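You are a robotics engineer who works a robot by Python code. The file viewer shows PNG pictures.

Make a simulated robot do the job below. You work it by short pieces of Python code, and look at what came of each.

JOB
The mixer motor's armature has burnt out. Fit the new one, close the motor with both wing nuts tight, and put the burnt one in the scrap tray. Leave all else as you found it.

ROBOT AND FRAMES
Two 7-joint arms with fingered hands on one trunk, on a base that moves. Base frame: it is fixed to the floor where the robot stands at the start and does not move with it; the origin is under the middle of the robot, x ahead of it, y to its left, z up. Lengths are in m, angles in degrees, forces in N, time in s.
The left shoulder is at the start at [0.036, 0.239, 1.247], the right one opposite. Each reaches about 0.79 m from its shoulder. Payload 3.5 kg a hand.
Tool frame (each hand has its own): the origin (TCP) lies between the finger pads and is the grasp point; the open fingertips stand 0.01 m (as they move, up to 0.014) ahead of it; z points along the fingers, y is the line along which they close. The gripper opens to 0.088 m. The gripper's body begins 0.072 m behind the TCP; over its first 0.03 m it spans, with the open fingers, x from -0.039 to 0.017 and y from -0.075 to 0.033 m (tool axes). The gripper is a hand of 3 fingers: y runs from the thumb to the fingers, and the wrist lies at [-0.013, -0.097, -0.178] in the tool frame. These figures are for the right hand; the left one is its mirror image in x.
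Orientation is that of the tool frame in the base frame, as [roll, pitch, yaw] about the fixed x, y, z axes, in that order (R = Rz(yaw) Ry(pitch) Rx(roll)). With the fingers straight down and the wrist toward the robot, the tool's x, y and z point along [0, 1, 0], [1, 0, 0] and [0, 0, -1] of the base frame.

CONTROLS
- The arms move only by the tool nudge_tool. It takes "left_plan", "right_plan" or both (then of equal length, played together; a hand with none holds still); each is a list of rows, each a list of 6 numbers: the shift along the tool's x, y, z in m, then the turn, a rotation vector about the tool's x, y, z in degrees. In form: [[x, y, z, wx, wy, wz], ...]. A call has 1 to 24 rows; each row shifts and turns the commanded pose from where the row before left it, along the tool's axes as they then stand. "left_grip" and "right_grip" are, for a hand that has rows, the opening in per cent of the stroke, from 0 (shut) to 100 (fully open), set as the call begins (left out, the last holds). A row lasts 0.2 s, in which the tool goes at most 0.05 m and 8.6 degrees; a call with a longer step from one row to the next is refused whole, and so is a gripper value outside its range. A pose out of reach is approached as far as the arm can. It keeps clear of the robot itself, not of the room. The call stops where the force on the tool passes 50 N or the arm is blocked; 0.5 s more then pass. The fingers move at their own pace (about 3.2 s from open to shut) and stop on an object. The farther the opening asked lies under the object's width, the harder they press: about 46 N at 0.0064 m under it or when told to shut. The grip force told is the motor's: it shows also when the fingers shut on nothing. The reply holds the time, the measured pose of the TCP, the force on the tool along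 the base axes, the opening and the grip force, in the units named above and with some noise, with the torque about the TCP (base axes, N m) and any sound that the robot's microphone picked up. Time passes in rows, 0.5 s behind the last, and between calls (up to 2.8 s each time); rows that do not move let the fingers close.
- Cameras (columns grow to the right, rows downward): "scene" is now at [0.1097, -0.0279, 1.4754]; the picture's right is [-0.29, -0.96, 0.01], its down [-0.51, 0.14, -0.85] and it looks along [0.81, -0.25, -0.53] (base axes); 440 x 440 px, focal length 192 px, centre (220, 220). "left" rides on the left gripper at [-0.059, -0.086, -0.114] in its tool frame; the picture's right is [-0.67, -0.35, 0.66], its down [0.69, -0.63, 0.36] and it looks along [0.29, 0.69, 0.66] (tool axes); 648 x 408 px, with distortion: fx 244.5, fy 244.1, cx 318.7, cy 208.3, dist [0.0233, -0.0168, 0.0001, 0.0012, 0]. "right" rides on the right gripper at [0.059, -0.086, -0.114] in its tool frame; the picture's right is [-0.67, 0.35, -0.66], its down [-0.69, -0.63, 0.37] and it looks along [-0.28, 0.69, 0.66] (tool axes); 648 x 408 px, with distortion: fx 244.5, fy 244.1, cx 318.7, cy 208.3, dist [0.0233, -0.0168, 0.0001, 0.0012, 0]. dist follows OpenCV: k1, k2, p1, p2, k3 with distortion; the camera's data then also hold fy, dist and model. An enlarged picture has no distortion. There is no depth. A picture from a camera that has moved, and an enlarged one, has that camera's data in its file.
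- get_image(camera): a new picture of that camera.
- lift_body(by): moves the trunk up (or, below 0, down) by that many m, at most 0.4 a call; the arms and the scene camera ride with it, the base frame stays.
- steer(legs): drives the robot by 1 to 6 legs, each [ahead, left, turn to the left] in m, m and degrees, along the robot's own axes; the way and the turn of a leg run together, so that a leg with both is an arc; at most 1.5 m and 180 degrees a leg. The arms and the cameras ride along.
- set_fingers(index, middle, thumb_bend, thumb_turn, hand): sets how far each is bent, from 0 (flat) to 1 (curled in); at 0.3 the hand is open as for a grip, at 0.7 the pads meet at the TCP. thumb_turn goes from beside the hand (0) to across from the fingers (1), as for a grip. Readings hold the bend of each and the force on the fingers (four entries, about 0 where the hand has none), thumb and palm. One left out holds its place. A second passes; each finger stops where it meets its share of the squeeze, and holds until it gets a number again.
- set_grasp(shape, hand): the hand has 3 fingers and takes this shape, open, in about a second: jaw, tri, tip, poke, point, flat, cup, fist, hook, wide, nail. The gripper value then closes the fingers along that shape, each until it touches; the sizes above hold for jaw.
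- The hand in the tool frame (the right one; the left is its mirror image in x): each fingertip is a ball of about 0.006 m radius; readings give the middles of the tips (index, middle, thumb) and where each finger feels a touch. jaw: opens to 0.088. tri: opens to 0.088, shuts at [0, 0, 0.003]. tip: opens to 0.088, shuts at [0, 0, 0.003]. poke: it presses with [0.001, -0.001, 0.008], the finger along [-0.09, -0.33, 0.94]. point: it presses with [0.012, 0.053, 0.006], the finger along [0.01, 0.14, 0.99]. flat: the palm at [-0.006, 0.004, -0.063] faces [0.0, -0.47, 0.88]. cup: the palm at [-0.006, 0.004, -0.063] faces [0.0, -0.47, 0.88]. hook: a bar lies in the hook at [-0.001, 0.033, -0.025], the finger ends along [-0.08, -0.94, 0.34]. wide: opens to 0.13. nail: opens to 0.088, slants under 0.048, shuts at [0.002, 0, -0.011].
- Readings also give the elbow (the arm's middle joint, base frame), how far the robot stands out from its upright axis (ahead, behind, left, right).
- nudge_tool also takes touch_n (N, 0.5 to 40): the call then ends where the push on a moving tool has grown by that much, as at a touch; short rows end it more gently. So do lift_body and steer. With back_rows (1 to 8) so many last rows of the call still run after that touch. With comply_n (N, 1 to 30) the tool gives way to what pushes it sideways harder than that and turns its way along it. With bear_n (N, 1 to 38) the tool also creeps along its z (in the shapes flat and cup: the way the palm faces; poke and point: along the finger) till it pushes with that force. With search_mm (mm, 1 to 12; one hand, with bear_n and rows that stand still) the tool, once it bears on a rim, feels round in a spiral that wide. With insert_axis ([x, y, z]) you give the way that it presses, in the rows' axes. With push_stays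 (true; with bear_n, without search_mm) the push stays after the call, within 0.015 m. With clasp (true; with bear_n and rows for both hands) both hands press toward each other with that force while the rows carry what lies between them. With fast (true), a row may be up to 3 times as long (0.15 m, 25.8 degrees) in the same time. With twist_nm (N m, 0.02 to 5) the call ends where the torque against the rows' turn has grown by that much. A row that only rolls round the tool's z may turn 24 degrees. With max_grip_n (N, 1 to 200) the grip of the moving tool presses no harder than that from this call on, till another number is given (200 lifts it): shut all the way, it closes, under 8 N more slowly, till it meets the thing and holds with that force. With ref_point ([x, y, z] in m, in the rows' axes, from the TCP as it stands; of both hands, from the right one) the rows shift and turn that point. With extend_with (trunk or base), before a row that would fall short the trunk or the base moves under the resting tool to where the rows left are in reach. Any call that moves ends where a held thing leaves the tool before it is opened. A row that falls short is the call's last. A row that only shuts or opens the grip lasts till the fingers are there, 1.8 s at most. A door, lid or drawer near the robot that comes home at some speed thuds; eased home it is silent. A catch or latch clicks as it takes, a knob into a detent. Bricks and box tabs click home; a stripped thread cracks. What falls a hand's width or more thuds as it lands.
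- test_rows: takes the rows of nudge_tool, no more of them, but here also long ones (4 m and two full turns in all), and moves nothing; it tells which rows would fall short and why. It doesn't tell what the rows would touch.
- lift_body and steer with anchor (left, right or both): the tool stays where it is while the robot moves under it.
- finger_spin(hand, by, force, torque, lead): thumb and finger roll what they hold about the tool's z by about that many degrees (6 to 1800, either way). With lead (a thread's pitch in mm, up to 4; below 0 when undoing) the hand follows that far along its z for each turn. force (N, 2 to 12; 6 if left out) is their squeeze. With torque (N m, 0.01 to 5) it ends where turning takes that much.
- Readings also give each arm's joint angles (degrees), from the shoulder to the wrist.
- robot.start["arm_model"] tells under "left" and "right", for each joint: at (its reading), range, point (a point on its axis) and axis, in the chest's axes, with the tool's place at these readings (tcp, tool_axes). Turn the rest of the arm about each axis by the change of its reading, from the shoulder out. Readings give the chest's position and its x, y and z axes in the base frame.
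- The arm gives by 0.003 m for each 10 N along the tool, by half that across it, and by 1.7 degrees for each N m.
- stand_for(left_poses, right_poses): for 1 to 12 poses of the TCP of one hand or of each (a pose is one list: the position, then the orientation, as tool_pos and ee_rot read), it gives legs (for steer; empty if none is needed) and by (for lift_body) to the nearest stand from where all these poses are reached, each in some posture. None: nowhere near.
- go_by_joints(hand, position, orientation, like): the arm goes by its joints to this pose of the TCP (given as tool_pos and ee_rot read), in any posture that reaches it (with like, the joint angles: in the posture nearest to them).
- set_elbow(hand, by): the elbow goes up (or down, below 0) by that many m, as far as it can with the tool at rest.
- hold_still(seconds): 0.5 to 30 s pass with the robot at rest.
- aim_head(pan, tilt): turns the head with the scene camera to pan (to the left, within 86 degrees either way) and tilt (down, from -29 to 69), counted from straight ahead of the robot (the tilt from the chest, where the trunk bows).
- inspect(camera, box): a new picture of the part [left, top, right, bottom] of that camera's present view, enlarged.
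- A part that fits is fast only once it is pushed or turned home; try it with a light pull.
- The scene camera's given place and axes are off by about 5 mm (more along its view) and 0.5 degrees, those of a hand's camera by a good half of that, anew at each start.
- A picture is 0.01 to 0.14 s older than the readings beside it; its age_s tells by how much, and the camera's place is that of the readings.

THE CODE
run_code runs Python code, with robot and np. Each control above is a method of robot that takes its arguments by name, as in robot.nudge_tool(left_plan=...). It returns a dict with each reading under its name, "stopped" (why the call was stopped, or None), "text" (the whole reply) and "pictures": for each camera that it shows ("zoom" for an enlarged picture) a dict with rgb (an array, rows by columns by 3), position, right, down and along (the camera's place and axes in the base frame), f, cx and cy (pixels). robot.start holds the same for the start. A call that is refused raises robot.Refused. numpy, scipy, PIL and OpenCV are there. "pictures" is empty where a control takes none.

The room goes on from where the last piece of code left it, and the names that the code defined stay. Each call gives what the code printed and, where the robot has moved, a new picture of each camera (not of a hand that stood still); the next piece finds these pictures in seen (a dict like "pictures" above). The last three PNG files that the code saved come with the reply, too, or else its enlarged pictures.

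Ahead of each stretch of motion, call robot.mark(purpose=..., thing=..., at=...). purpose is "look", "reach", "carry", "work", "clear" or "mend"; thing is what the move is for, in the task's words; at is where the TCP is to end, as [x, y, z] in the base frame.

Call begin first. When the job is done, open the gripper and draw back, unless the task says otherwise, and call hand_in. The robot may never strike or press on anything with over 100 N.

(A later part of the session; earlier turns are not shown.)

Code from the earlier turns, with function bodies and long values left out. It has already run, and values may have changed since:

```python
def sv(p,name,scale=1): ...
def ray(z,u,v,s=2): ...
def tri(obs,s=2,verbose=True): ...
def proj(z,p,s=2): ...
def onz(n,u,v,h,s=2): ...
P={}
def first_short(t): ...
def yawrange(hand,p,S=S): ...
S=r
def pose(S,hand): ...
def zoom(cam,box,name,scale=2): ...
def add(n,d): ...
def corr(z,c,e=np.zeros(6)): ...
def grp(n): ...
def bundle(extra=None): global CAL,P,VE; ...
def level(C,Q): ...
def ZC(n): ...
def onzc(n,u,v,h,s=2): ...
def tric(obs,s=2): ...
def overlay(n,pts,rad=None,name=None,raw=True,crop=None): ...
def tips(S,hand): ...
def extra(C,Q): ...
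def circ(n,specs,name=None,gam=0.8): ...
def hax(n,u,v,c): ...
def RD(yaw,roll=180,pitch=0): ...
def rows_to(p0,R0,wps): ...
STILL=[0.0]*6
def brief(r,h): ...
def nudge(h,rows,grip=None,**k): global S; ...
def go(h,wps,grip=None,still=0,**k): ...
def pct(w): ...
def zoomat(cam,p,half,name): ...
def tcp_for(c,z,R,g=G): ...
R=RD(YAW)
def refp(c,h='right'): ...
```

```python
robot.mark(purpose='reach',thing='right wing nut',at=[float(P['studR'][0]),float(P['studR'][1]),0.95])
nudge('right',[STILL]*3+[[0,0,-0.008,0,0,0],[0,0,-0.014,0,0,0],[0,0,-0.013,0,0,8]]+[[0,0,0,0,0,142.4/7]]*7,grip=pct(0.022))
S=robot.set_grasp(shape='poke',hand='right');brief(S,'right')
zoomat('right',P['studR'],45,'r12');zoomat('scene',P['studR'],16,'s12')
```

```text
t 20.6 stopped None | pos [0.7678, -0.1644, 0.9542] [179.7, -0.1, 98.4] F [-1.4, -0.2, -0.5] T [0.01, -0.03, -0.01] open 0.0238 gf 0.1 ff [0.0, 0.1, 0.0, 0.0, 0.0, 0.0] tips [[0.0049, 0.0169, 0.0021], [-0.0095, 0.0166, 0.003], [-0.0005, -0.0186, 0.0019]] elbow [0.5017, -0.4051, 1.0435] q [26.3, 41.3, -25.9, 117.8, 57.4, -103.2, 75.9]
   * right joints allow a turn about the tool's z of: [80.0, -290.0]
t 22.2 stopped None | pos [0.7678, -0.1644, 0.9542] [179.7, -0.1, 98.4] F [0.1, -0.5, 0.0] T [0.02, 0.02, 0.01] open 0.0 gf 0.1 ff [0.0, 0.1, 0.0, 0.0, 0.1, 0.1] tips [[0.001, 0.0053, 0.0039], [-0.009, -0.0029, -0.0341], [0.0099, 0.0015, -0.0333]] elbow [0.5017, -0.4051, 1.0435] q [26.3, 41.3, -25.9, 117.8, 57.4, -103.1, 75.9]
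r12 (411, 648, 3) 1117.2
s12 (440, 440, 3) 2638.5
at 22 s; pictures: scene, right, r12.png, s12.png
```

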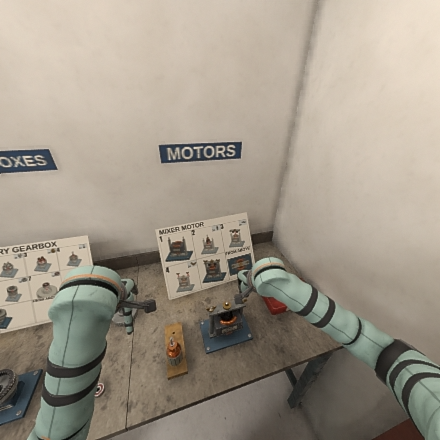

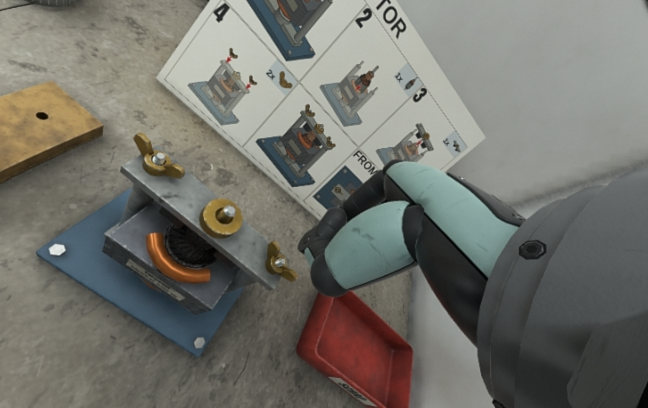

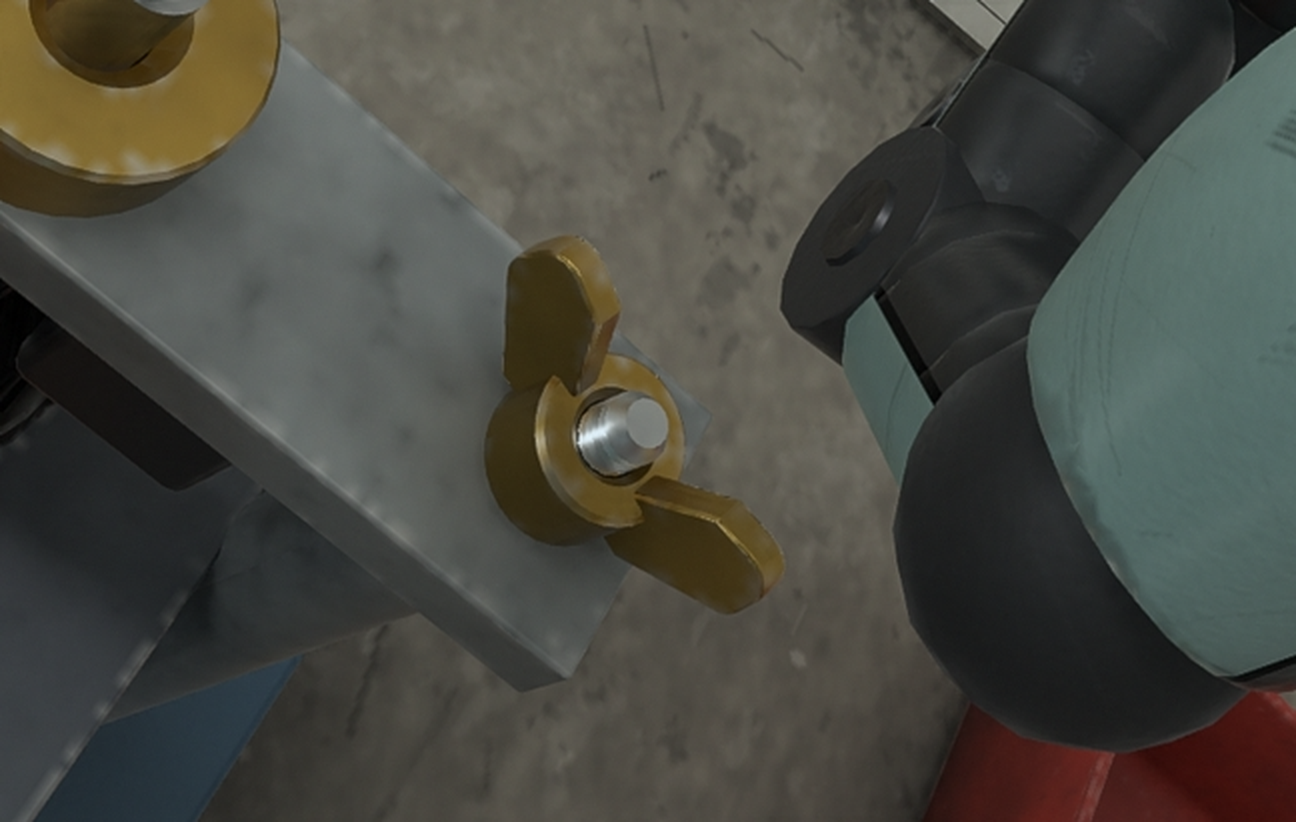

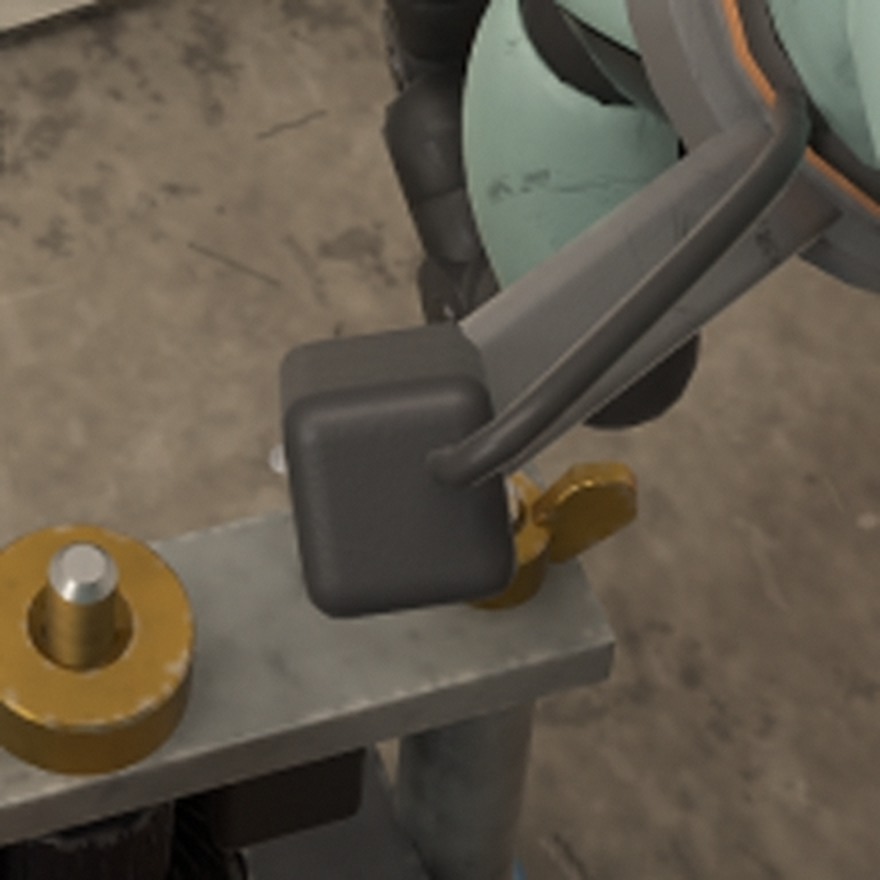

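```python
ZS=0.9224
def nutmeas(n,stud,a,b):
    c=onzc(n,*stud,ZS);m=(np.array(a)+np.array(b))/2
    h,off=hax(n,m[0],m[1],c)
    d=onzc(n,*a,h)-onzc(n,*b,h)
    return c,h,off,np.degrees(np.arctan2(d[1],d[0]))%180
print(nutmeas('r12',(647,423),(583,390),(646,487)))
print(nutmeas('r6',(665,402),(577,372),(704,463)))
c,h,off,ang=nutmeas('r12',(647,423),(583,390),(646,487))
u=np.array([np.cos(np.radians(ang)),np.sin(np.radians(ang)),0]);nn=np.array([-u[1],u[0],0])
z=ZC('r12');nn*=np.sign(nn@(z['position']-c))
for uv in [(574,394),(596,322),(576,272),(556,252),(522,254),(507,266),(503,372),(511,389),(557,377),(637,496),(719,522),(752,559),(763,589),(738,611),(722,613),(619,558),(606,538)]:
    o,d=ray(z,*uv);t=(0.0015-(o-c)@nn)/(d@nn);p=o+t*d;print(uv,round(1000*(p-c)@u,1),round(1000*(p[2]-h),1))
```

```text
(array([ 0.7697, -0.1635,  0.9224]), np.float64(0.9175), array([-0.0001, -0.0001]), np.float64(80.1810097727663))
(array([ 0.7697, -0.1631,  0.9224]), np.float64(0.9172), array([-0., -0.]), np.float64(98.12088553837688))
(574, 394) 4.9 0.8
(596, 322) 9.5 8.6
(576, 272) 13.7 10.0
(556, 252) 15.8 9.2
(522, 254) 17.0 5.3
(507, 266) 16.7 2.7
(503, 372) 9.1 -6.0
(511, 389) 7.5 -6.4
(557, 377) 6.8 0.1
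(637, 496) -4.9 0.4
(719, 522) -9.3 7.9
(752, 559) -13.0 8.9
(763, 589) -15.7 8.0
(738, 611) -16.8 3.5
(722, 613) -16.6 1.5
(619, 558) -9.3 -6.6
(606, 538) -7.3 -6.6
at 22 s; pictures: none, as the robot has not moved
```

```python
RC=0.0135
def tip_at(c,ang,z,tip,Rm=None,rc=RC):
    Rm=R if Rm is None else Rm
    return np.array([c[0]+rc*np.cos(np.radians(ang)),c[1]+rc*np.sin(np.radians(ang)),z])-Rm@np.array(tip)
CR=np.array([0.7697,-0.1633]);CL=np.array([0.7542,-0.0604])
tip=S['right_fingertips'][0]
robot.mark(purpose='reach',thing='right wing nut',at=list(tip_at(CR,190,0.9225,tip)))
go('right',[(tip_at(CR,190,0.938,tip),R,3),(tip_at(CR,190,0.9225,tip),R,4)])
print(tips(S,'right')[0],tips(S,'right')[0][:2]-CR)
zoomat('right',P['studR'],45,'r13')
```

```text
t 24.0 stopped None | pos [0.7507, -0.1662, 0.9264] [-179.9, -0.3, 98.8] F [-0.6, 0.4, 0.4] T [0.01, 0.0, -0.02] open 0.0 gf 0.0 ff [0.0, 0.0, 0.1, 0.0, 0.0, 0.1] tips [[0.0024, 0.001, 0.0039], [-0.0085, -0.0034, -0.04], [0.004, -0.0018, -0.0337]] elbow [0.4793, -0.4065, 1.0329] q [22.0, 41.4, -27.3, 118.5, 53.0, -98.6, 74.2]
   * right joints allow a turn about the tool's z of: [80.0, -290.0]
[ 0.7513 -0.1637  0.9225] [-0.0184 -0.0004]
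r13 (411, 648, 3) 1115.1
at 24 s; pictures: scene, right, r13.png
```

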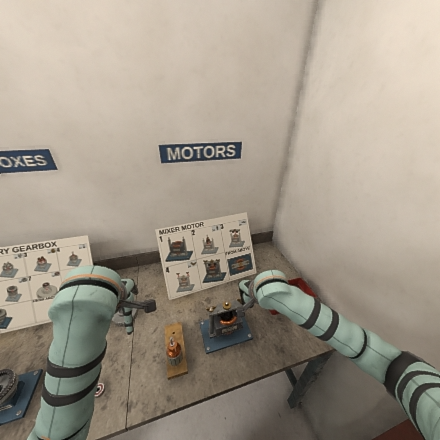

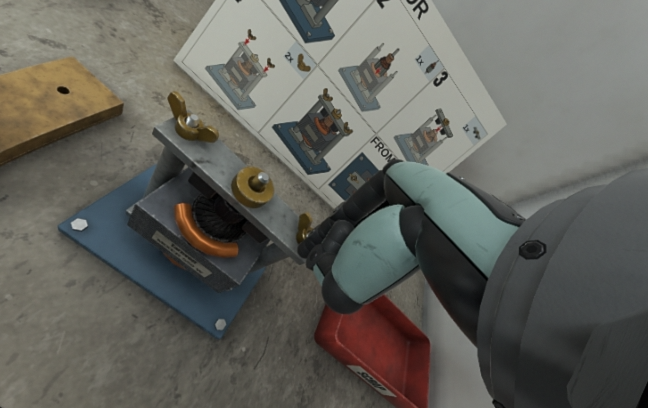

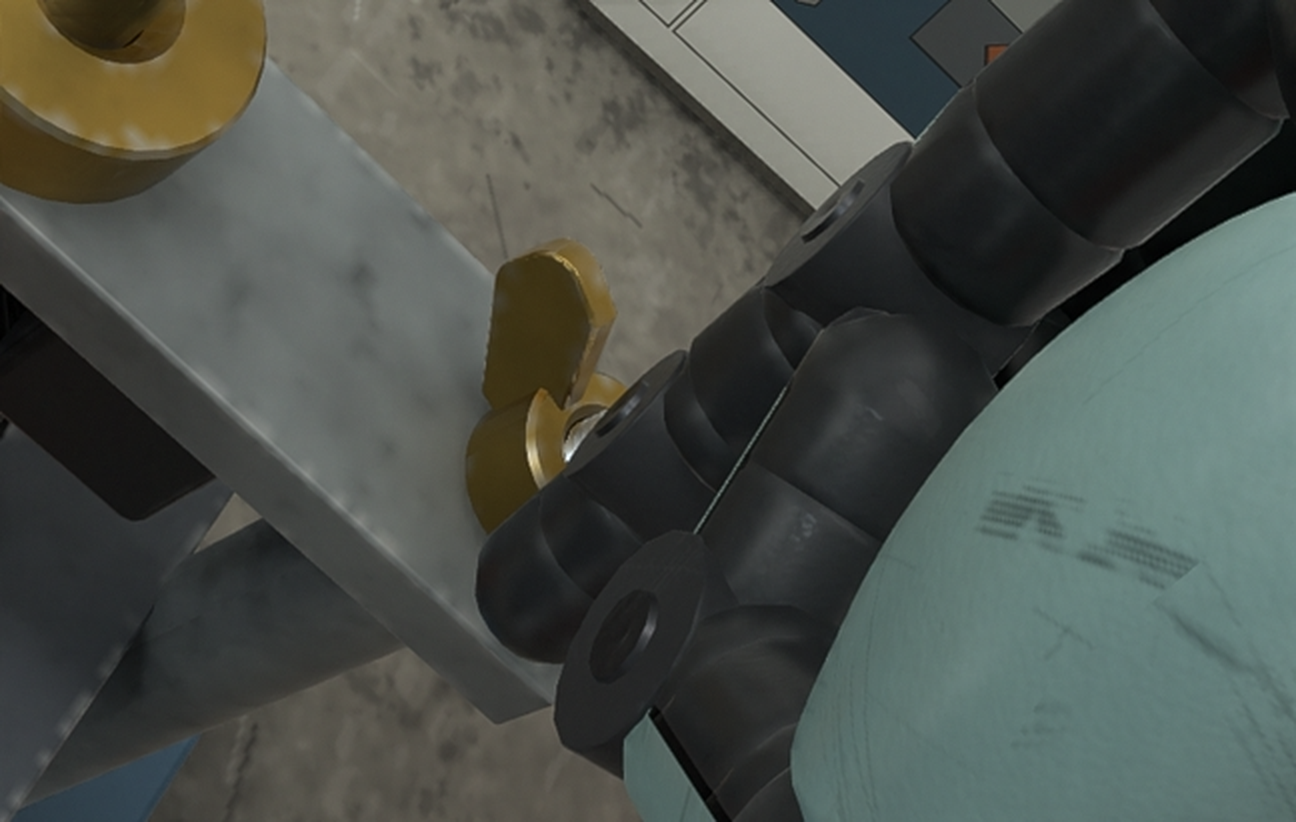

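```python
def circle(c,deg,z0,z1,step=30,h='right',rc=RC,**k):
    tip=S[h+'_fingertips'][0];t=tips(S,h)[0];a0=np.degrees(np.arctan2(t[1]-c[1],t[0]-c[0]))
    n=int(np.ceil(abs(deg)/step-1e-9))
    wps=[(tip_at(c,a0+deg*(i+1)/n,z0+(z1-z0)*(i+1)/n,TIP,rc=rc),R,1) for i in range(n)]
    go(h,wps,**k);t=tips(S,h)[0]
    print('tip r',np.linalg.norm(t[:2]-c).round(4),'ang',np.degrees(np.arctan2(t[1]-c[1],t[0]-c[0])).round(1),'z',t[2].round(4))
TIP=[0.0024,0.001,0.0039]
robot.mark(purpose='work',thing='right wing nut',at=list(tip_at(CR,0,0.9235,TIP)))
circle(CR,540,0.9222,0.9235,touch_n=8)
zoomat('right',P['studR'],45,'r13');zoomat('scene',P['studR'],16,'s13')
```

```text
t 29.6 stopped None | pos [0.7834, -0.1674, 0.9288] [-179.9, 0.1, 98.4] F [-0.6, -1.4, 0.8] T [-0.01, 0.01, -0.02] open 0.0 gf 0.1 ff [1.1, 0.1, 0.1, 0.0, 0.1, 0.0] tips [[0.0011, 0.0034, 0.003], [-0.0085, -0.0034, -0.04], [0.004, -0.0018, -0.0337]] elbow [0.5009, -0.3987, 1.0382] q [26.2, 40.2, -27.1, 111.8, 53.2, -96.6, 71.1]
   * right_touch: [[0.0058, 0.0023, 0.0023], -, -]
   * right joints allow a turn about the tool's z of: [100.0, -290.0]
tip r 0.0171 ang -8.5 z 0.9258
r13 (411, 648, 3) 1118.4
s13 (440, 440, 3) 2638.5
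at 30 s; pictures: scene, right, r13.png, s13.png
```

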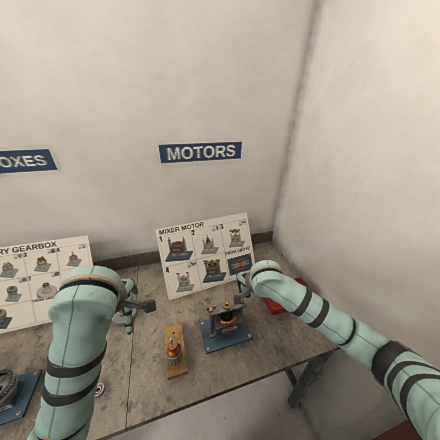

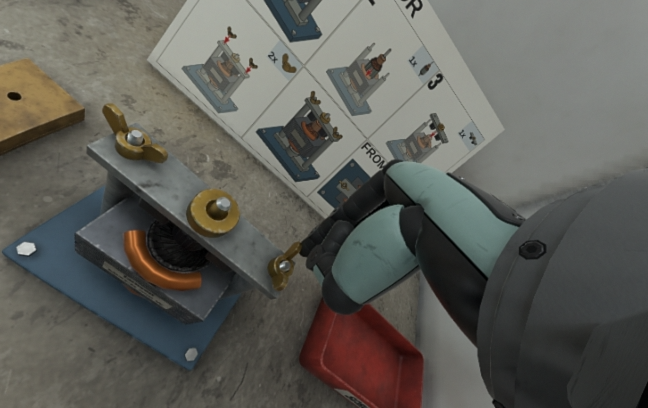

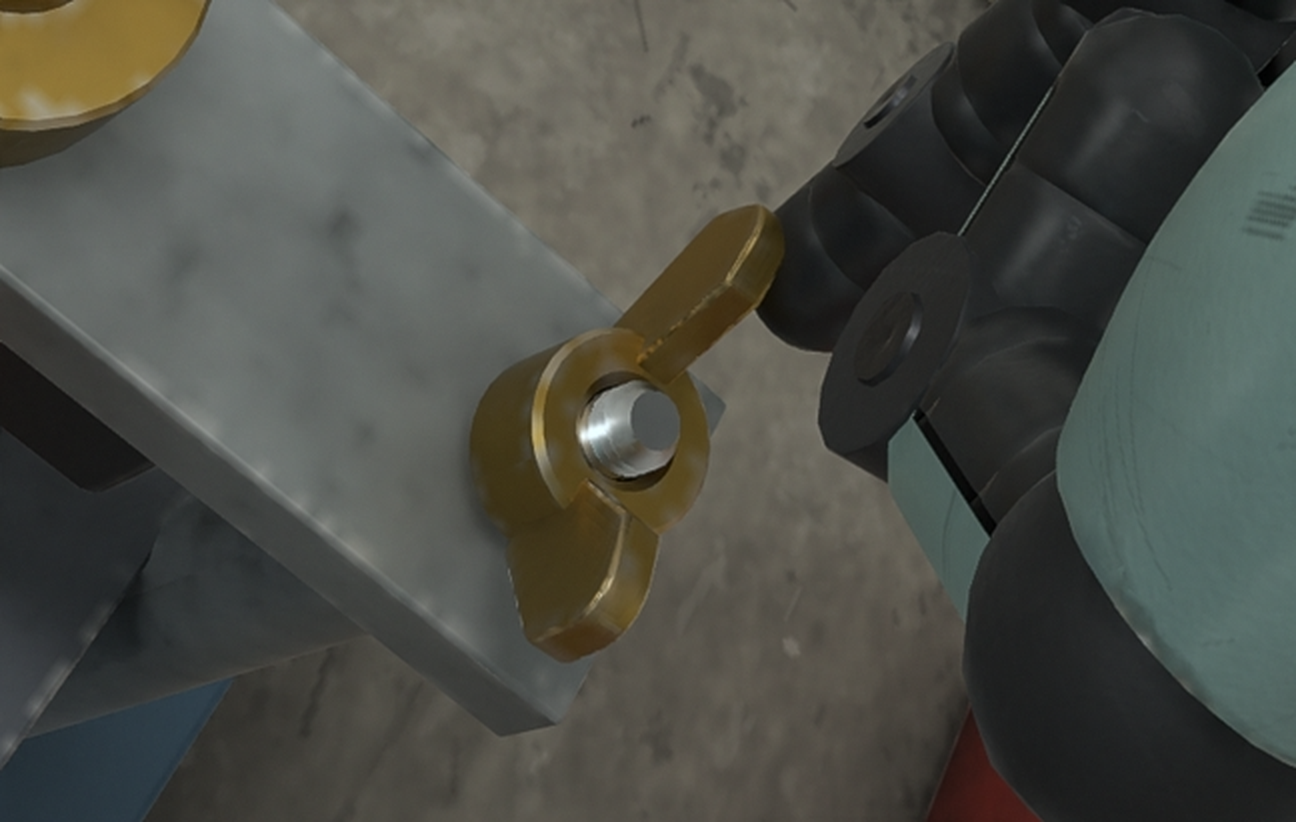

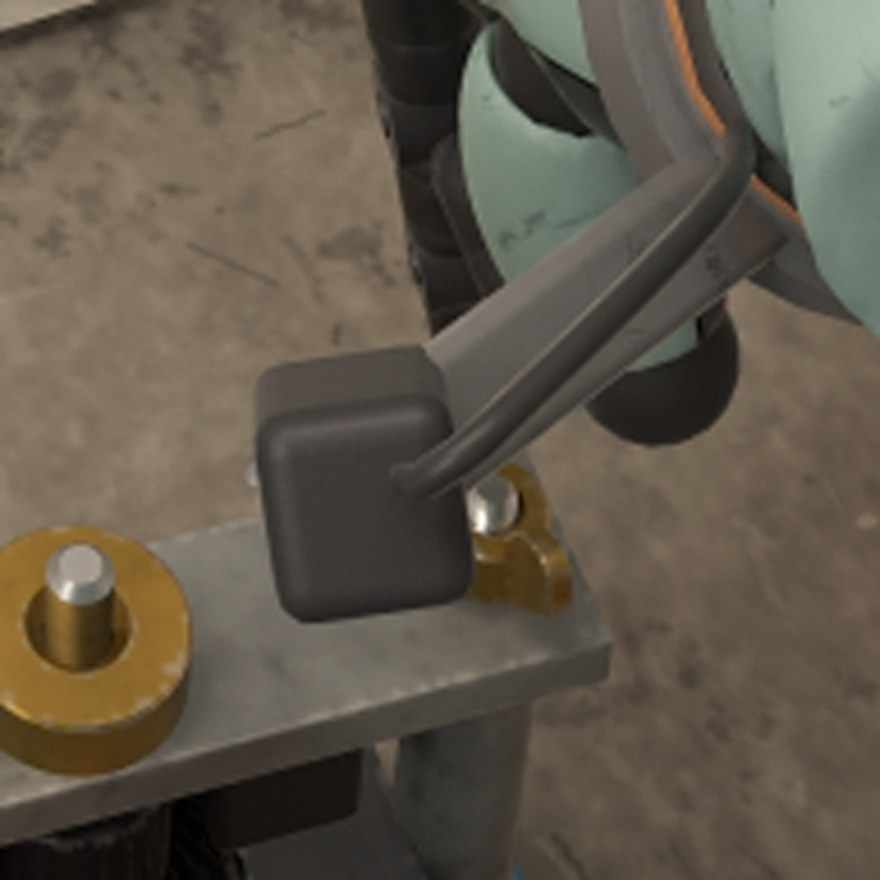

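```python
print(nutmeas('r13',(654,420),(652,375),(601,491)))
print(S['chest position'],S['chest axes'],S['robot x, y, heading'])
```

```text
(array([ 0.7699, -0.1639,  0.9224]), np.float64(0.919), array([-0.0001, -0.0002]), np.float64(13.852150120717925))
[0.2618, -0.0167, 1.2438] [[0.9893, 0.1369, -0.0514], [-0.137, 0.9906, 0.0011], [0.0511, 0.0059, 0.9987]] [0.2748, -0.0178, 7.8]
at 30 s; pictures: none, as the robot has not moved
```

```python
TIP=[0.002,0.002,0.0035]
circle(CR,720,0.9238,0.9252,rc=0.0128,touch_n=8)
zoomat('right',P['studR'],45,'r13')
```

```text
t 33.7 stopped stopped in row 14 (right hand): the force on the tool changed by as much as was asked; the commanded pose now lies on the row's line, as far along as the tool got | pos [0.7763, -0.1637, 0.9307] [-179.9, 0.1, 99.1] F [-6.2, 3.1, 3.7] T [0.02, 0.03, 0.0] open 0.0 gf 0.1 ff [8.0, 0.0, 0.1, 0.0, 0.1, 0.0] tips [[0.0022, -0.0037, 0.0013], [-0.0085, -0.0034, -0.04], [0.0047, -0.0032, -0.0343]] elbow [0.4971, -0.3964, 1.0416] q [25.6, 40.1, -27.1, 112.8, 53.4, -96.9, 71.1]
   * right_touch: [[0.0004, 0.001, 0.0028], -, -]
   * right joints allow a turn about the tool's z of: [100.0, -290.0]
   * stopped in row 14 (right hand): the force on the tool changed by as much as was asked; the commanded pose now lies on the row's line, as far along as the tool got
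tip r 0.0029 ang 24.5 z 0.9294
r13 (411, 648, 3) 1118.4
at 34 s; pictures: scene, right, r13.png
```

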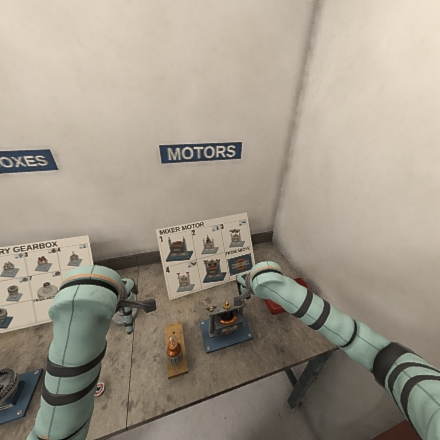

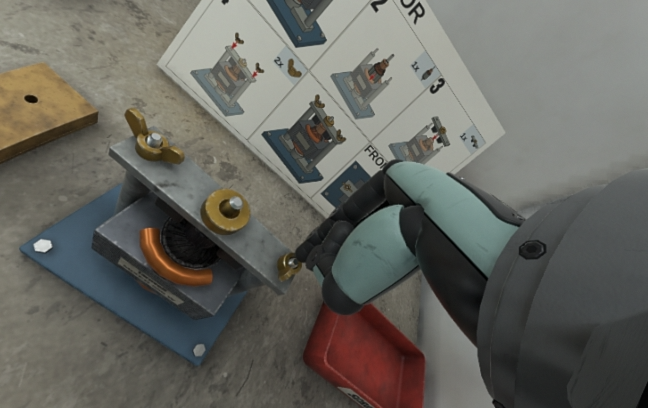

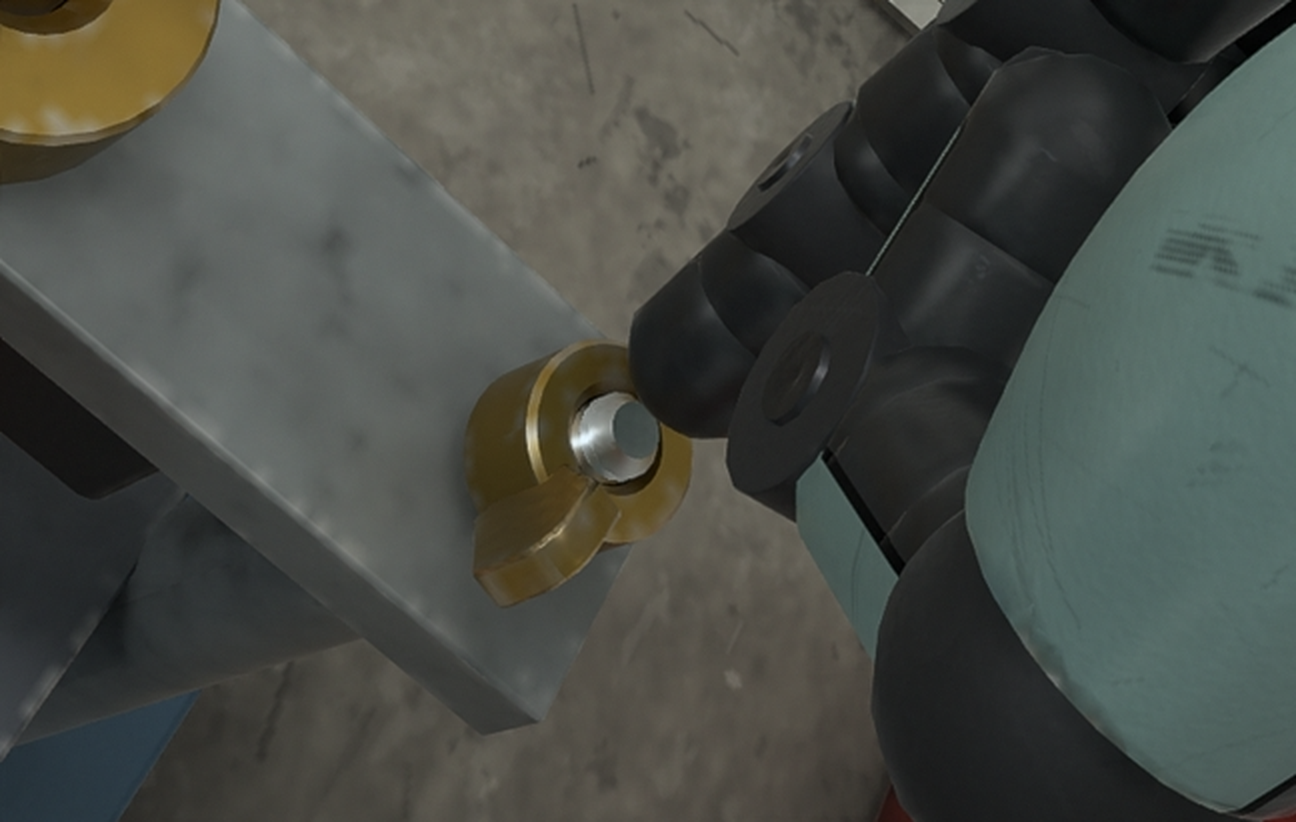

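```python
robot.mark(purpose='mend',thing='right wing nut',at=list(tip_at(CR,100,0.9205,TIP)))
go('right',[(tip_at(CR,80,0.927,TIP,rc=0.0145),R,3),(tip_at(CR,100,0.9205,TIP,rc=0.0145),R,2)])
t=tips(S,'right')[0];print(t,t[:2]-CR)
robot.mark(purpose='work',thing='right wing nut',at=list(tip_at(CR,0,0.922,TIP)))
circle(CR,620,0.9205,0.9215,rc=0.0142,touch_n=8)
zoomat('right',P['studR'],45,'r13')
```

```text
t 35.8 stopped None | pos [0.7684, -0.1532, 0.9226] [-179.9, 0.1, 98.5] F [-0.3, 0.5, 0.5] T [0.01, -0.01, -0.01] open 0.0 gf 0.1 ff [0.3, 0.0, 0.0, 0.0, 0.0, 0.0] tips [[0.0014, 0.0009, 0.0026], [-0.0085, -0.0034, -0.04], [0.0052, -0.0017, -0.035]] elbow [0.4925, -0.3927, 1.0307] q [24.8, 38.4, -28.5, 114.0, 51.1, -98.4, 73.5]
   * right joints allow a turn about the tool's z of: [90.0, -290.0]
[ 0.7691 -0.1517  0.92  ] [-0.0006  0.0116]
t 42.4 stopped None | pos [0.7817, -0.1688, 0.9234] [-179.9, 0.0, 98.5] F [-0.6, 1.2, 0.1] T [-0.02, 0.02, -0.01] open 0.0 gf 0.0 ff [0.0, 0.0, 0.0, 0.1, 0.0, 0.1] tips [[0.0019, -0.0011, 0.0021], [-0.0085, -0.0034, -0.04], [0.0052, -0.0017, -0.035]] elbow [0.4951, -0.3976, 1.0364] q [25.2, 39.9, -26.8, 111.6, 52.3, -95.4, 70.1]
   * right joints allow a turn about the tool's z of: [100.0, -290.0]
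tip r 0.0113 ang -19.6 z 0.9213
r13 (411, 648, 3) 1118.4
at 42 s; pictures: scene, right, r13.png
```

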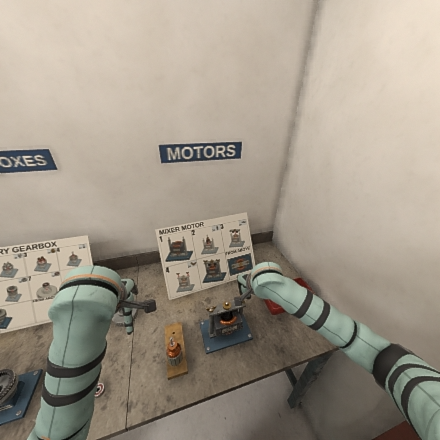

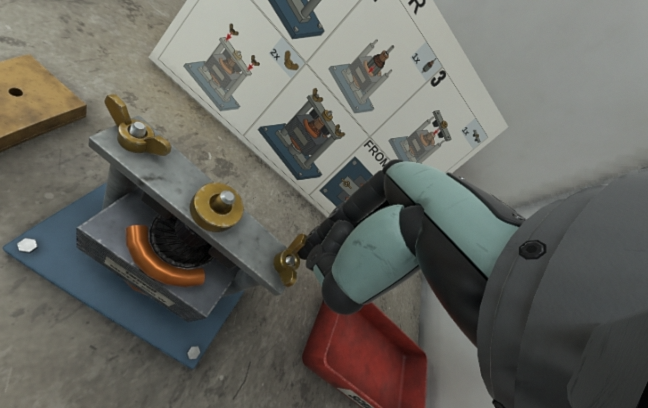

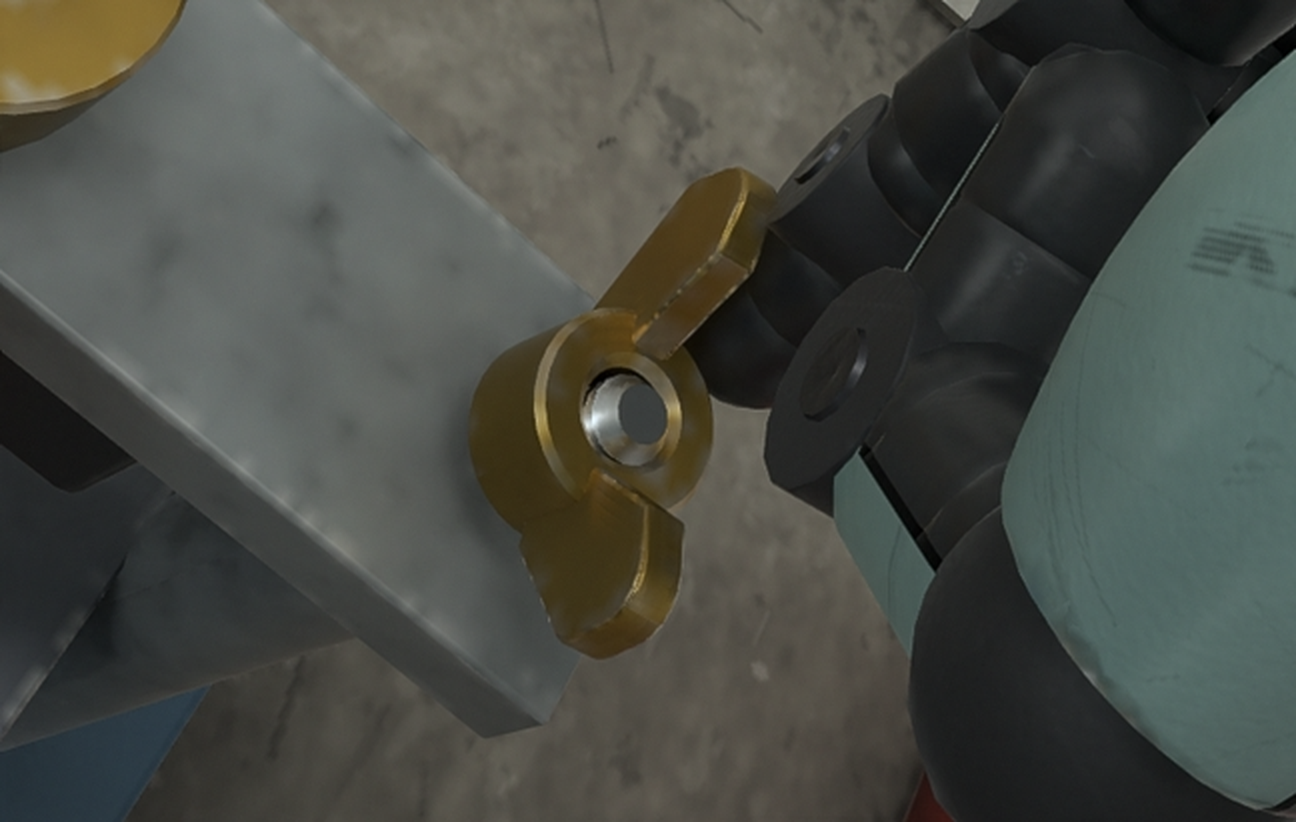

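```python
m=nutmeas('r13',(642,413),(649,351),(618,481));print(m)
TIP=[0.002,0.0008,0.003]
if m[1]>0.9205:
    circle(CR,720,m[1]+0.0003,m[1]+0.002,rc=0.0142,touch_n=8)
    zoomat('right',P['studR'],45,'r14')
```

```text
(array([ 0.7703, -0.1632,  0.9224]), np.float64(0.9214), array([0., 0.]), np.float64(24.117341313859185))
t 49.8 stopped None | pos [0.7835, -0.1699, 0.9274] [-179.9, 0.0, 98.5] F [-0.1, 0.1, -0.4] T [-0.02, -0.03, 0.0] open 0.0 gf 0.0 ff [0.0, 0.1, 0.0, 0.1, 0.1, 0.0] tips [[0.0019, -0.0011, 0.0021], [-0.0085, -0.0034, -0.04], [0.0052, -0.0017, -0.035]] elbow [0.497, -0.4006, 1.0367] q [25.3, 39.9, -26.1, 111.7, 53.0, -96.0, 69.7]
   * right joints allow a turn about the tool's z of: [100.0, -290.0]
tip r 0.0134 ang -21.5 z 0.9253
r14 (411, 648, 3) 1118.4
at 50 s; pictures: scene, right, r14.png
```

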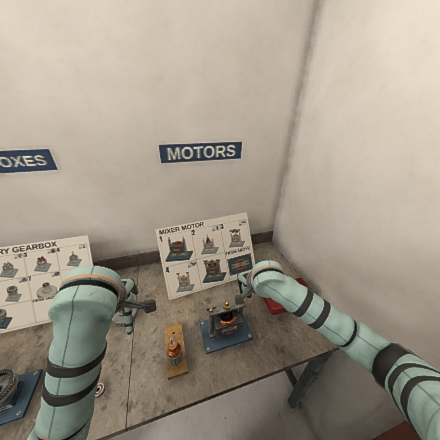

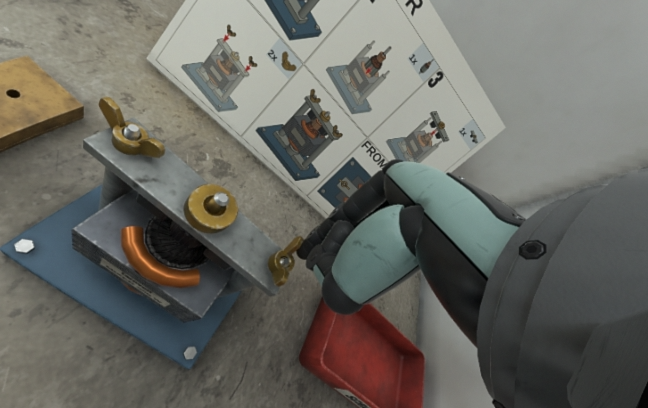

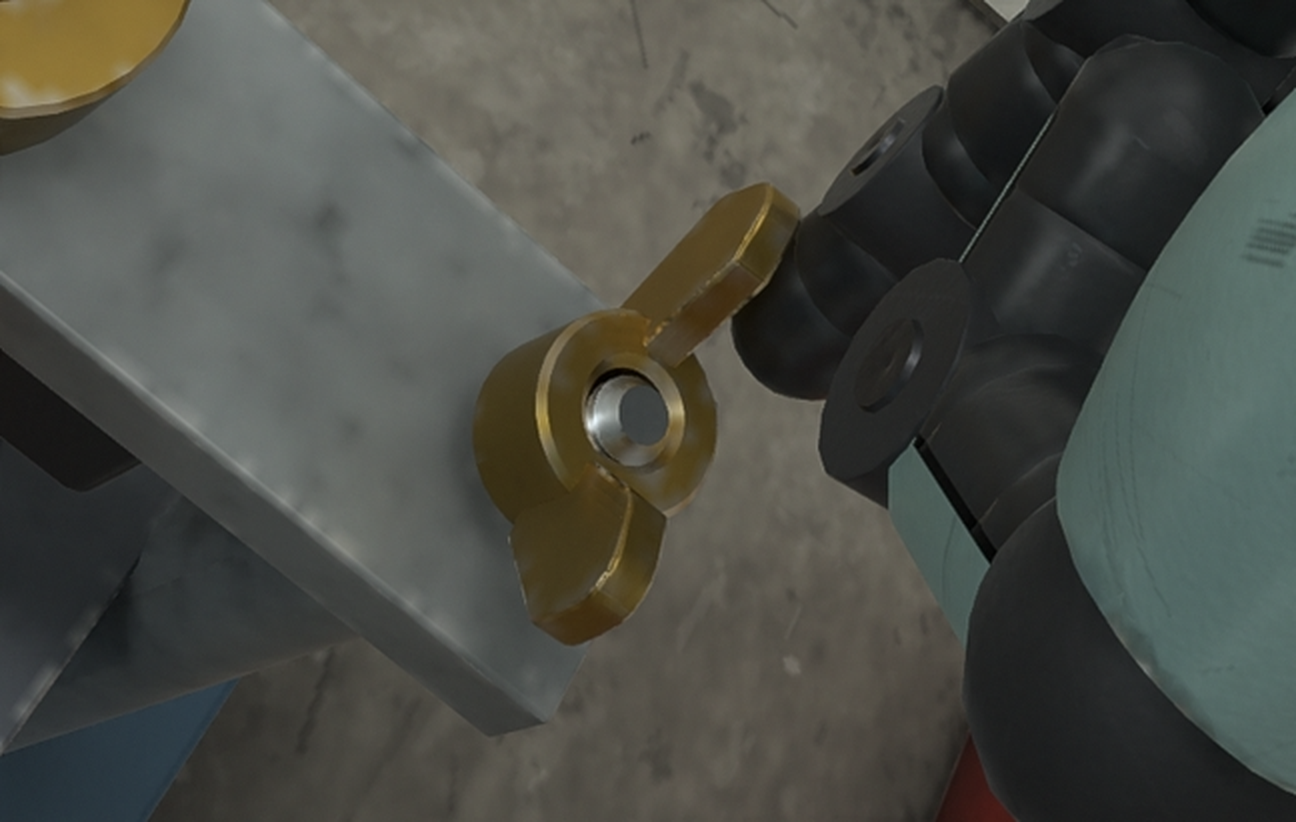

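```python
print(nutmeas('r14',(644,415),(662,357),(613,474)))
robot.mark(purpose='reach',thing='left wing nut',at=list(tip_at(CL,30,0.919,TIP,rc=0.0145)))
p0,_=pose(S,'right');p1=tip_at(CL,30,0.919,TIP,rc=0.0145)
go('right',[(p0+[0.001,-0.002,0.016],R,2),(p0+[-0.001,0.012,0.026],R,1),(p1+[0.003,-0.015,0.031],R,4),(p1+[0,0,0.02],R,1),(p1,R,3)])
t=tips(S,'right')[0];print(t,t[:2]-CL)
robot.mark(purpose='work',thing='left wing nut',at=list(tip_at(CL,150,0.919,TIP,rc=0.0145)))
circle(CL,120,0.919,0.919,step=15,rc=0.0142,touch_n=12)
zoomat('right',P['studL'],45,'r15');zoomat('scene',P['studL'],16,'s15')
```

```text
(array([ 0.7701, -0.1633,  0.9224]), np.float64(0.9217), array([0.0001, 0.0001]), np.float64(15.2543797389093))
t 52.2 stopped None | pos [0.7649, -0.0549, 0.9221] [-179.9, 0.0, 98.5] F [0.0, -0.9, 0.3] T [0.01, -0.01, 0.03] open 0.0 gf 0.1 ff [0.0, 0.0, 0.1, 0.0, 0.0, 0.0] tips [[0.0019, -0.0011, 0.0021], [-0.0085, -0.0034, -0.04], [0.0052, -0.0017, -0.035]] elbow [0.5304, -0.3186, 1.02] q [33.7, 25.9, -37.7, 107.6, 46.5, -106.5, 83.6]
   * right joints allow a turn about the tool's z of: [60.0, -290.0]
[ 0.7635 -0.0532  0.92  ] [0.0093 0.0072]
t 54.3 stopped None | pos [0.742, -0.0565, 0.922] [179.6, 0.0, 99.1] F [2.1, 3.0, -0.8] T [0.04, -0.03, -0.02] open 0.0 gf 0.1 ff [2.4, 0.1, 0.1, 0.1, 0.0, 0.0] tips [[0.0019, -0.0011, 0.0021], [-0.0085, -0.0034, -0.04], [0.0052, -0.0017, -0.035]] elbow [0.5155, -0.3221, 1.0087] q [30.5, 26.1, -38.2, 113.0, 45.7, -109.3, 85.4]
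   * right_touch: [[-0.0022, -0.0015, 0.0023], -, -]
   * right joints allow a turn about the tool's z of: [60.0, -300.0]
tip r 0.0147 ang 157.6 z 0.9199
r15 (411, 648, 3) 1116.1
s15 (440, 440, 3) 2638.5
at 55 s; pictures: scene, right, r15.png, s15.png
```

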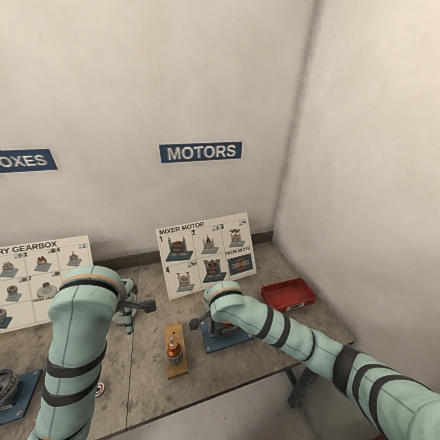

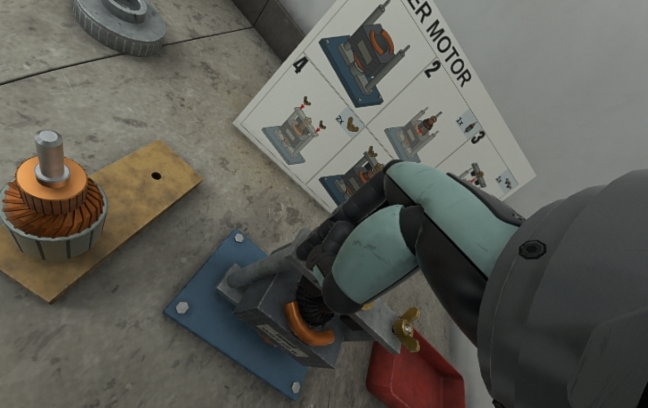

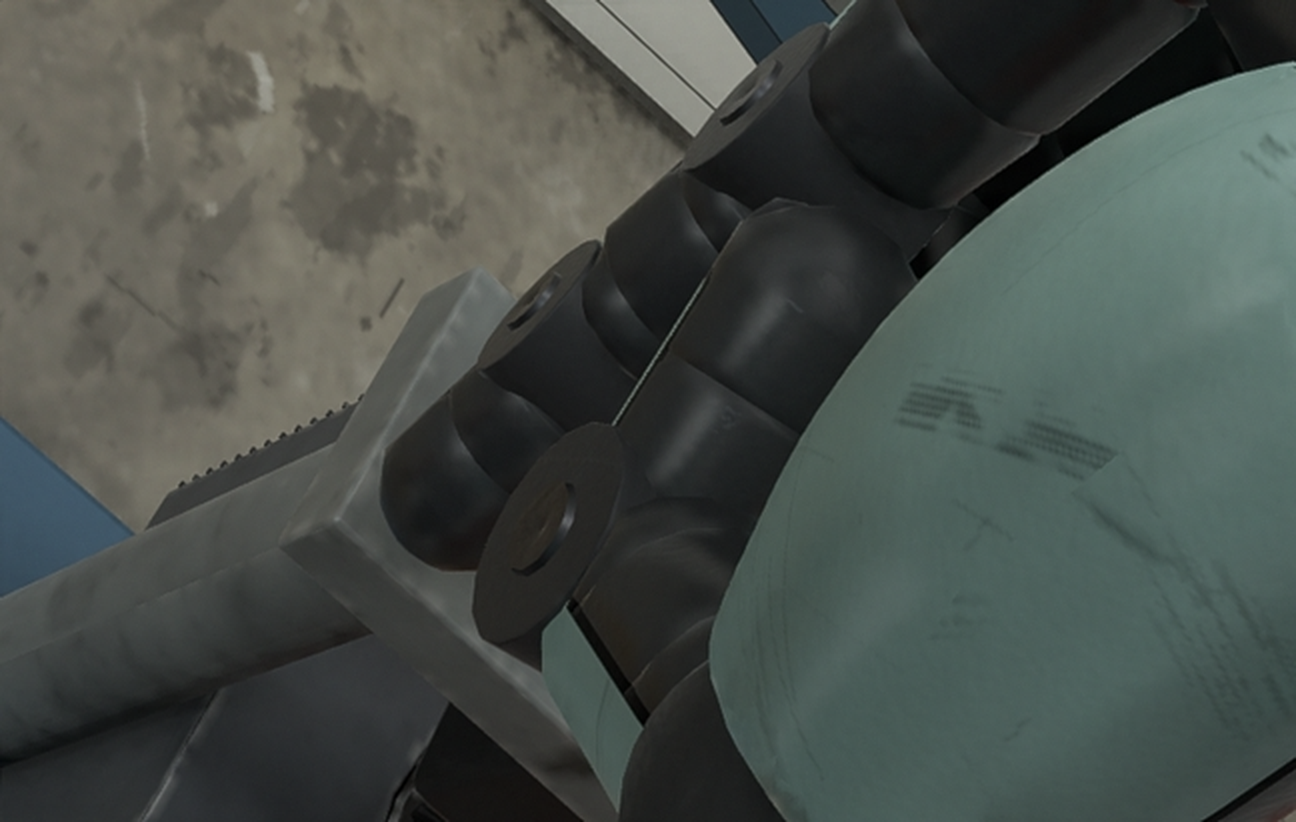

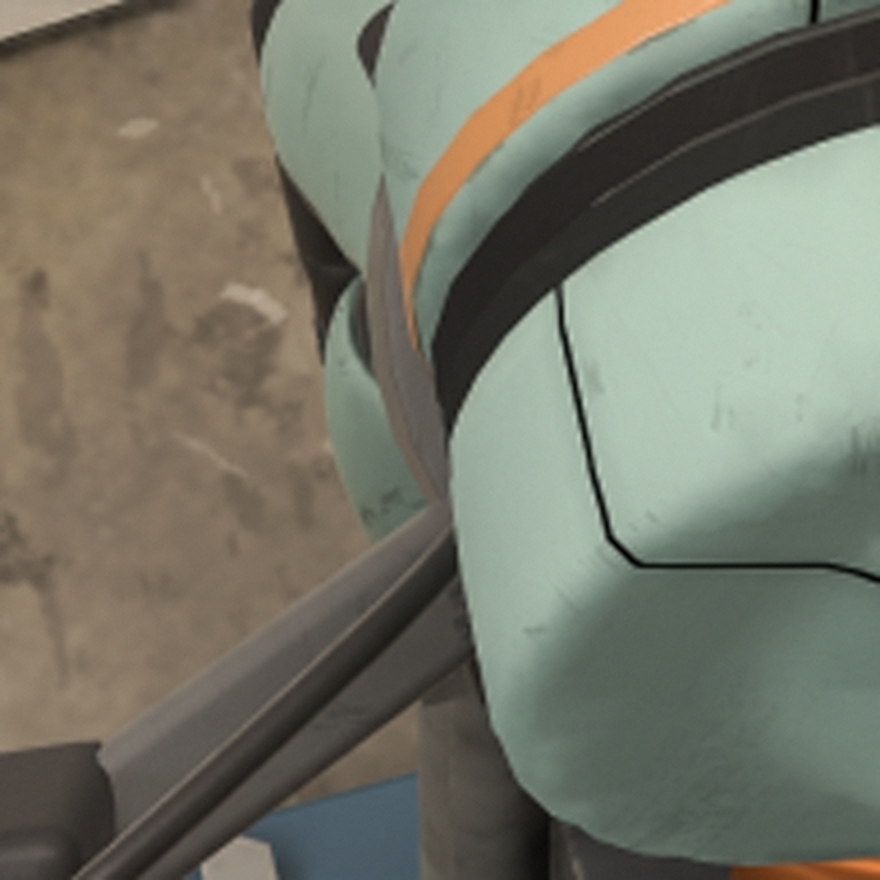

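```python
TIP=[0.002,0.0,0.0027]
def tipang(c):
    t=tips(S,'right')[0];return np.degrees(np.arctan2(t[1]-c[1],t[0]-c[0]))
robot.mark(purpose='work',thing='left wing nut',at=list(tip_at(CL,66,0.9215,TIP)))
circle(CL,570,0.9185,0.919,rc=0.0142,touch_n=8)
if not S['stopped']:circle(CL,570,0.919,0.9203,rc=0.0142,touch_n=8)
if not S['stopped']:circle(CL,360+(66-tipang(CL))%360,0.9203,0.9213,rc=0.0142,touch_n=8)
zoomat('right',P['studL'],45,'r15');zoomat('left',P['studL'],40,'l15')
```

```text
t 61.0 stopped None | pos [0.767, -0.0614, 0.9208] [-179.8, 0.0, 98.6] F [-0.3, -0.8, -0.9] T [0.06, -0.01, 0.0] open 0.0 gf 0.0 ff [0.4, 0.0, 0.1, 0.1, 0.1, 0.0] tips [[0.001, 0.0073, 0.0043], [-0.0085, -0.0034, -0.04], [0.0052, -0.0017, -0.035]] elbow [0.5275, -0.3237, 1.0222] q [33.6, 27.0, -37.5, 107.6, 47.0, -105.6, 83.1]
   * right_touch: [[0.0001, 0.0024, 0.0006], -, -]
   * right joints allow a turn about the tool's z of: [70.0, -290.0]
tip r 0.0199 ang 3.1 z 0.9165
t 67.0 stopped None | pos [0.7418, -0.0665, 0.9233] [179.9, 0.0, 98.5] F [-2.1, 2.4, 0.9] T [0.02, 0.03, 0.03] open 0.0 gf 0.0 ff [3.3, 0.0, 0.1, 0.0, 0.1, 0.0] tips [[0.0011, -0.0004, 0.0021], [-0.0085, -0.0034, -0.04], [0.0052, -0.0017, -0.035]] elbow [0.5123, -0.332, 1.0137] q [29.8, 27.6, -37.1, 114.0, 46.9, -109.4, 85.2]
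   * right_touch: [[-0.0015, 0.0048, 0.0009], -, -]
   * right joints allow a turn about the tool's z of: [60.0, -300.0]
tip r 0.0139 ang -158.6 z 0.9212
t 73.2 stopped None | pos [0.7611, -0.0523, 0.9249] [179.9, 0.1, 98.4] F [0.2, 0.6, 0.8] T [-0.03, -0.02, -0.01] open 0.0 gf 0.1 ff [0.1, 0.0, 0.0, 0.0, 0.0, 0.0] tips [[0.002, -0.0008, 0.0017], [-0.0085, -0.0034, -0.04], [0.0052, -0.0017, -0.035]] elbow [0.5267, -0.3173, 1.0193] q [33.3, 25.2, -37.6, 108.3, 46.0, -107.4, 83.9]
   * right joints allow a turn about the tool's z of: [60.0, -300.0]
tip r 0.0115 ang 59.7 z 0.9232
r15 (411, 648, 3) 1118.4
l15 (411, 648, 3) 1218.3
at 73 s; pictures: scene, right, r15.png, l15.png
```

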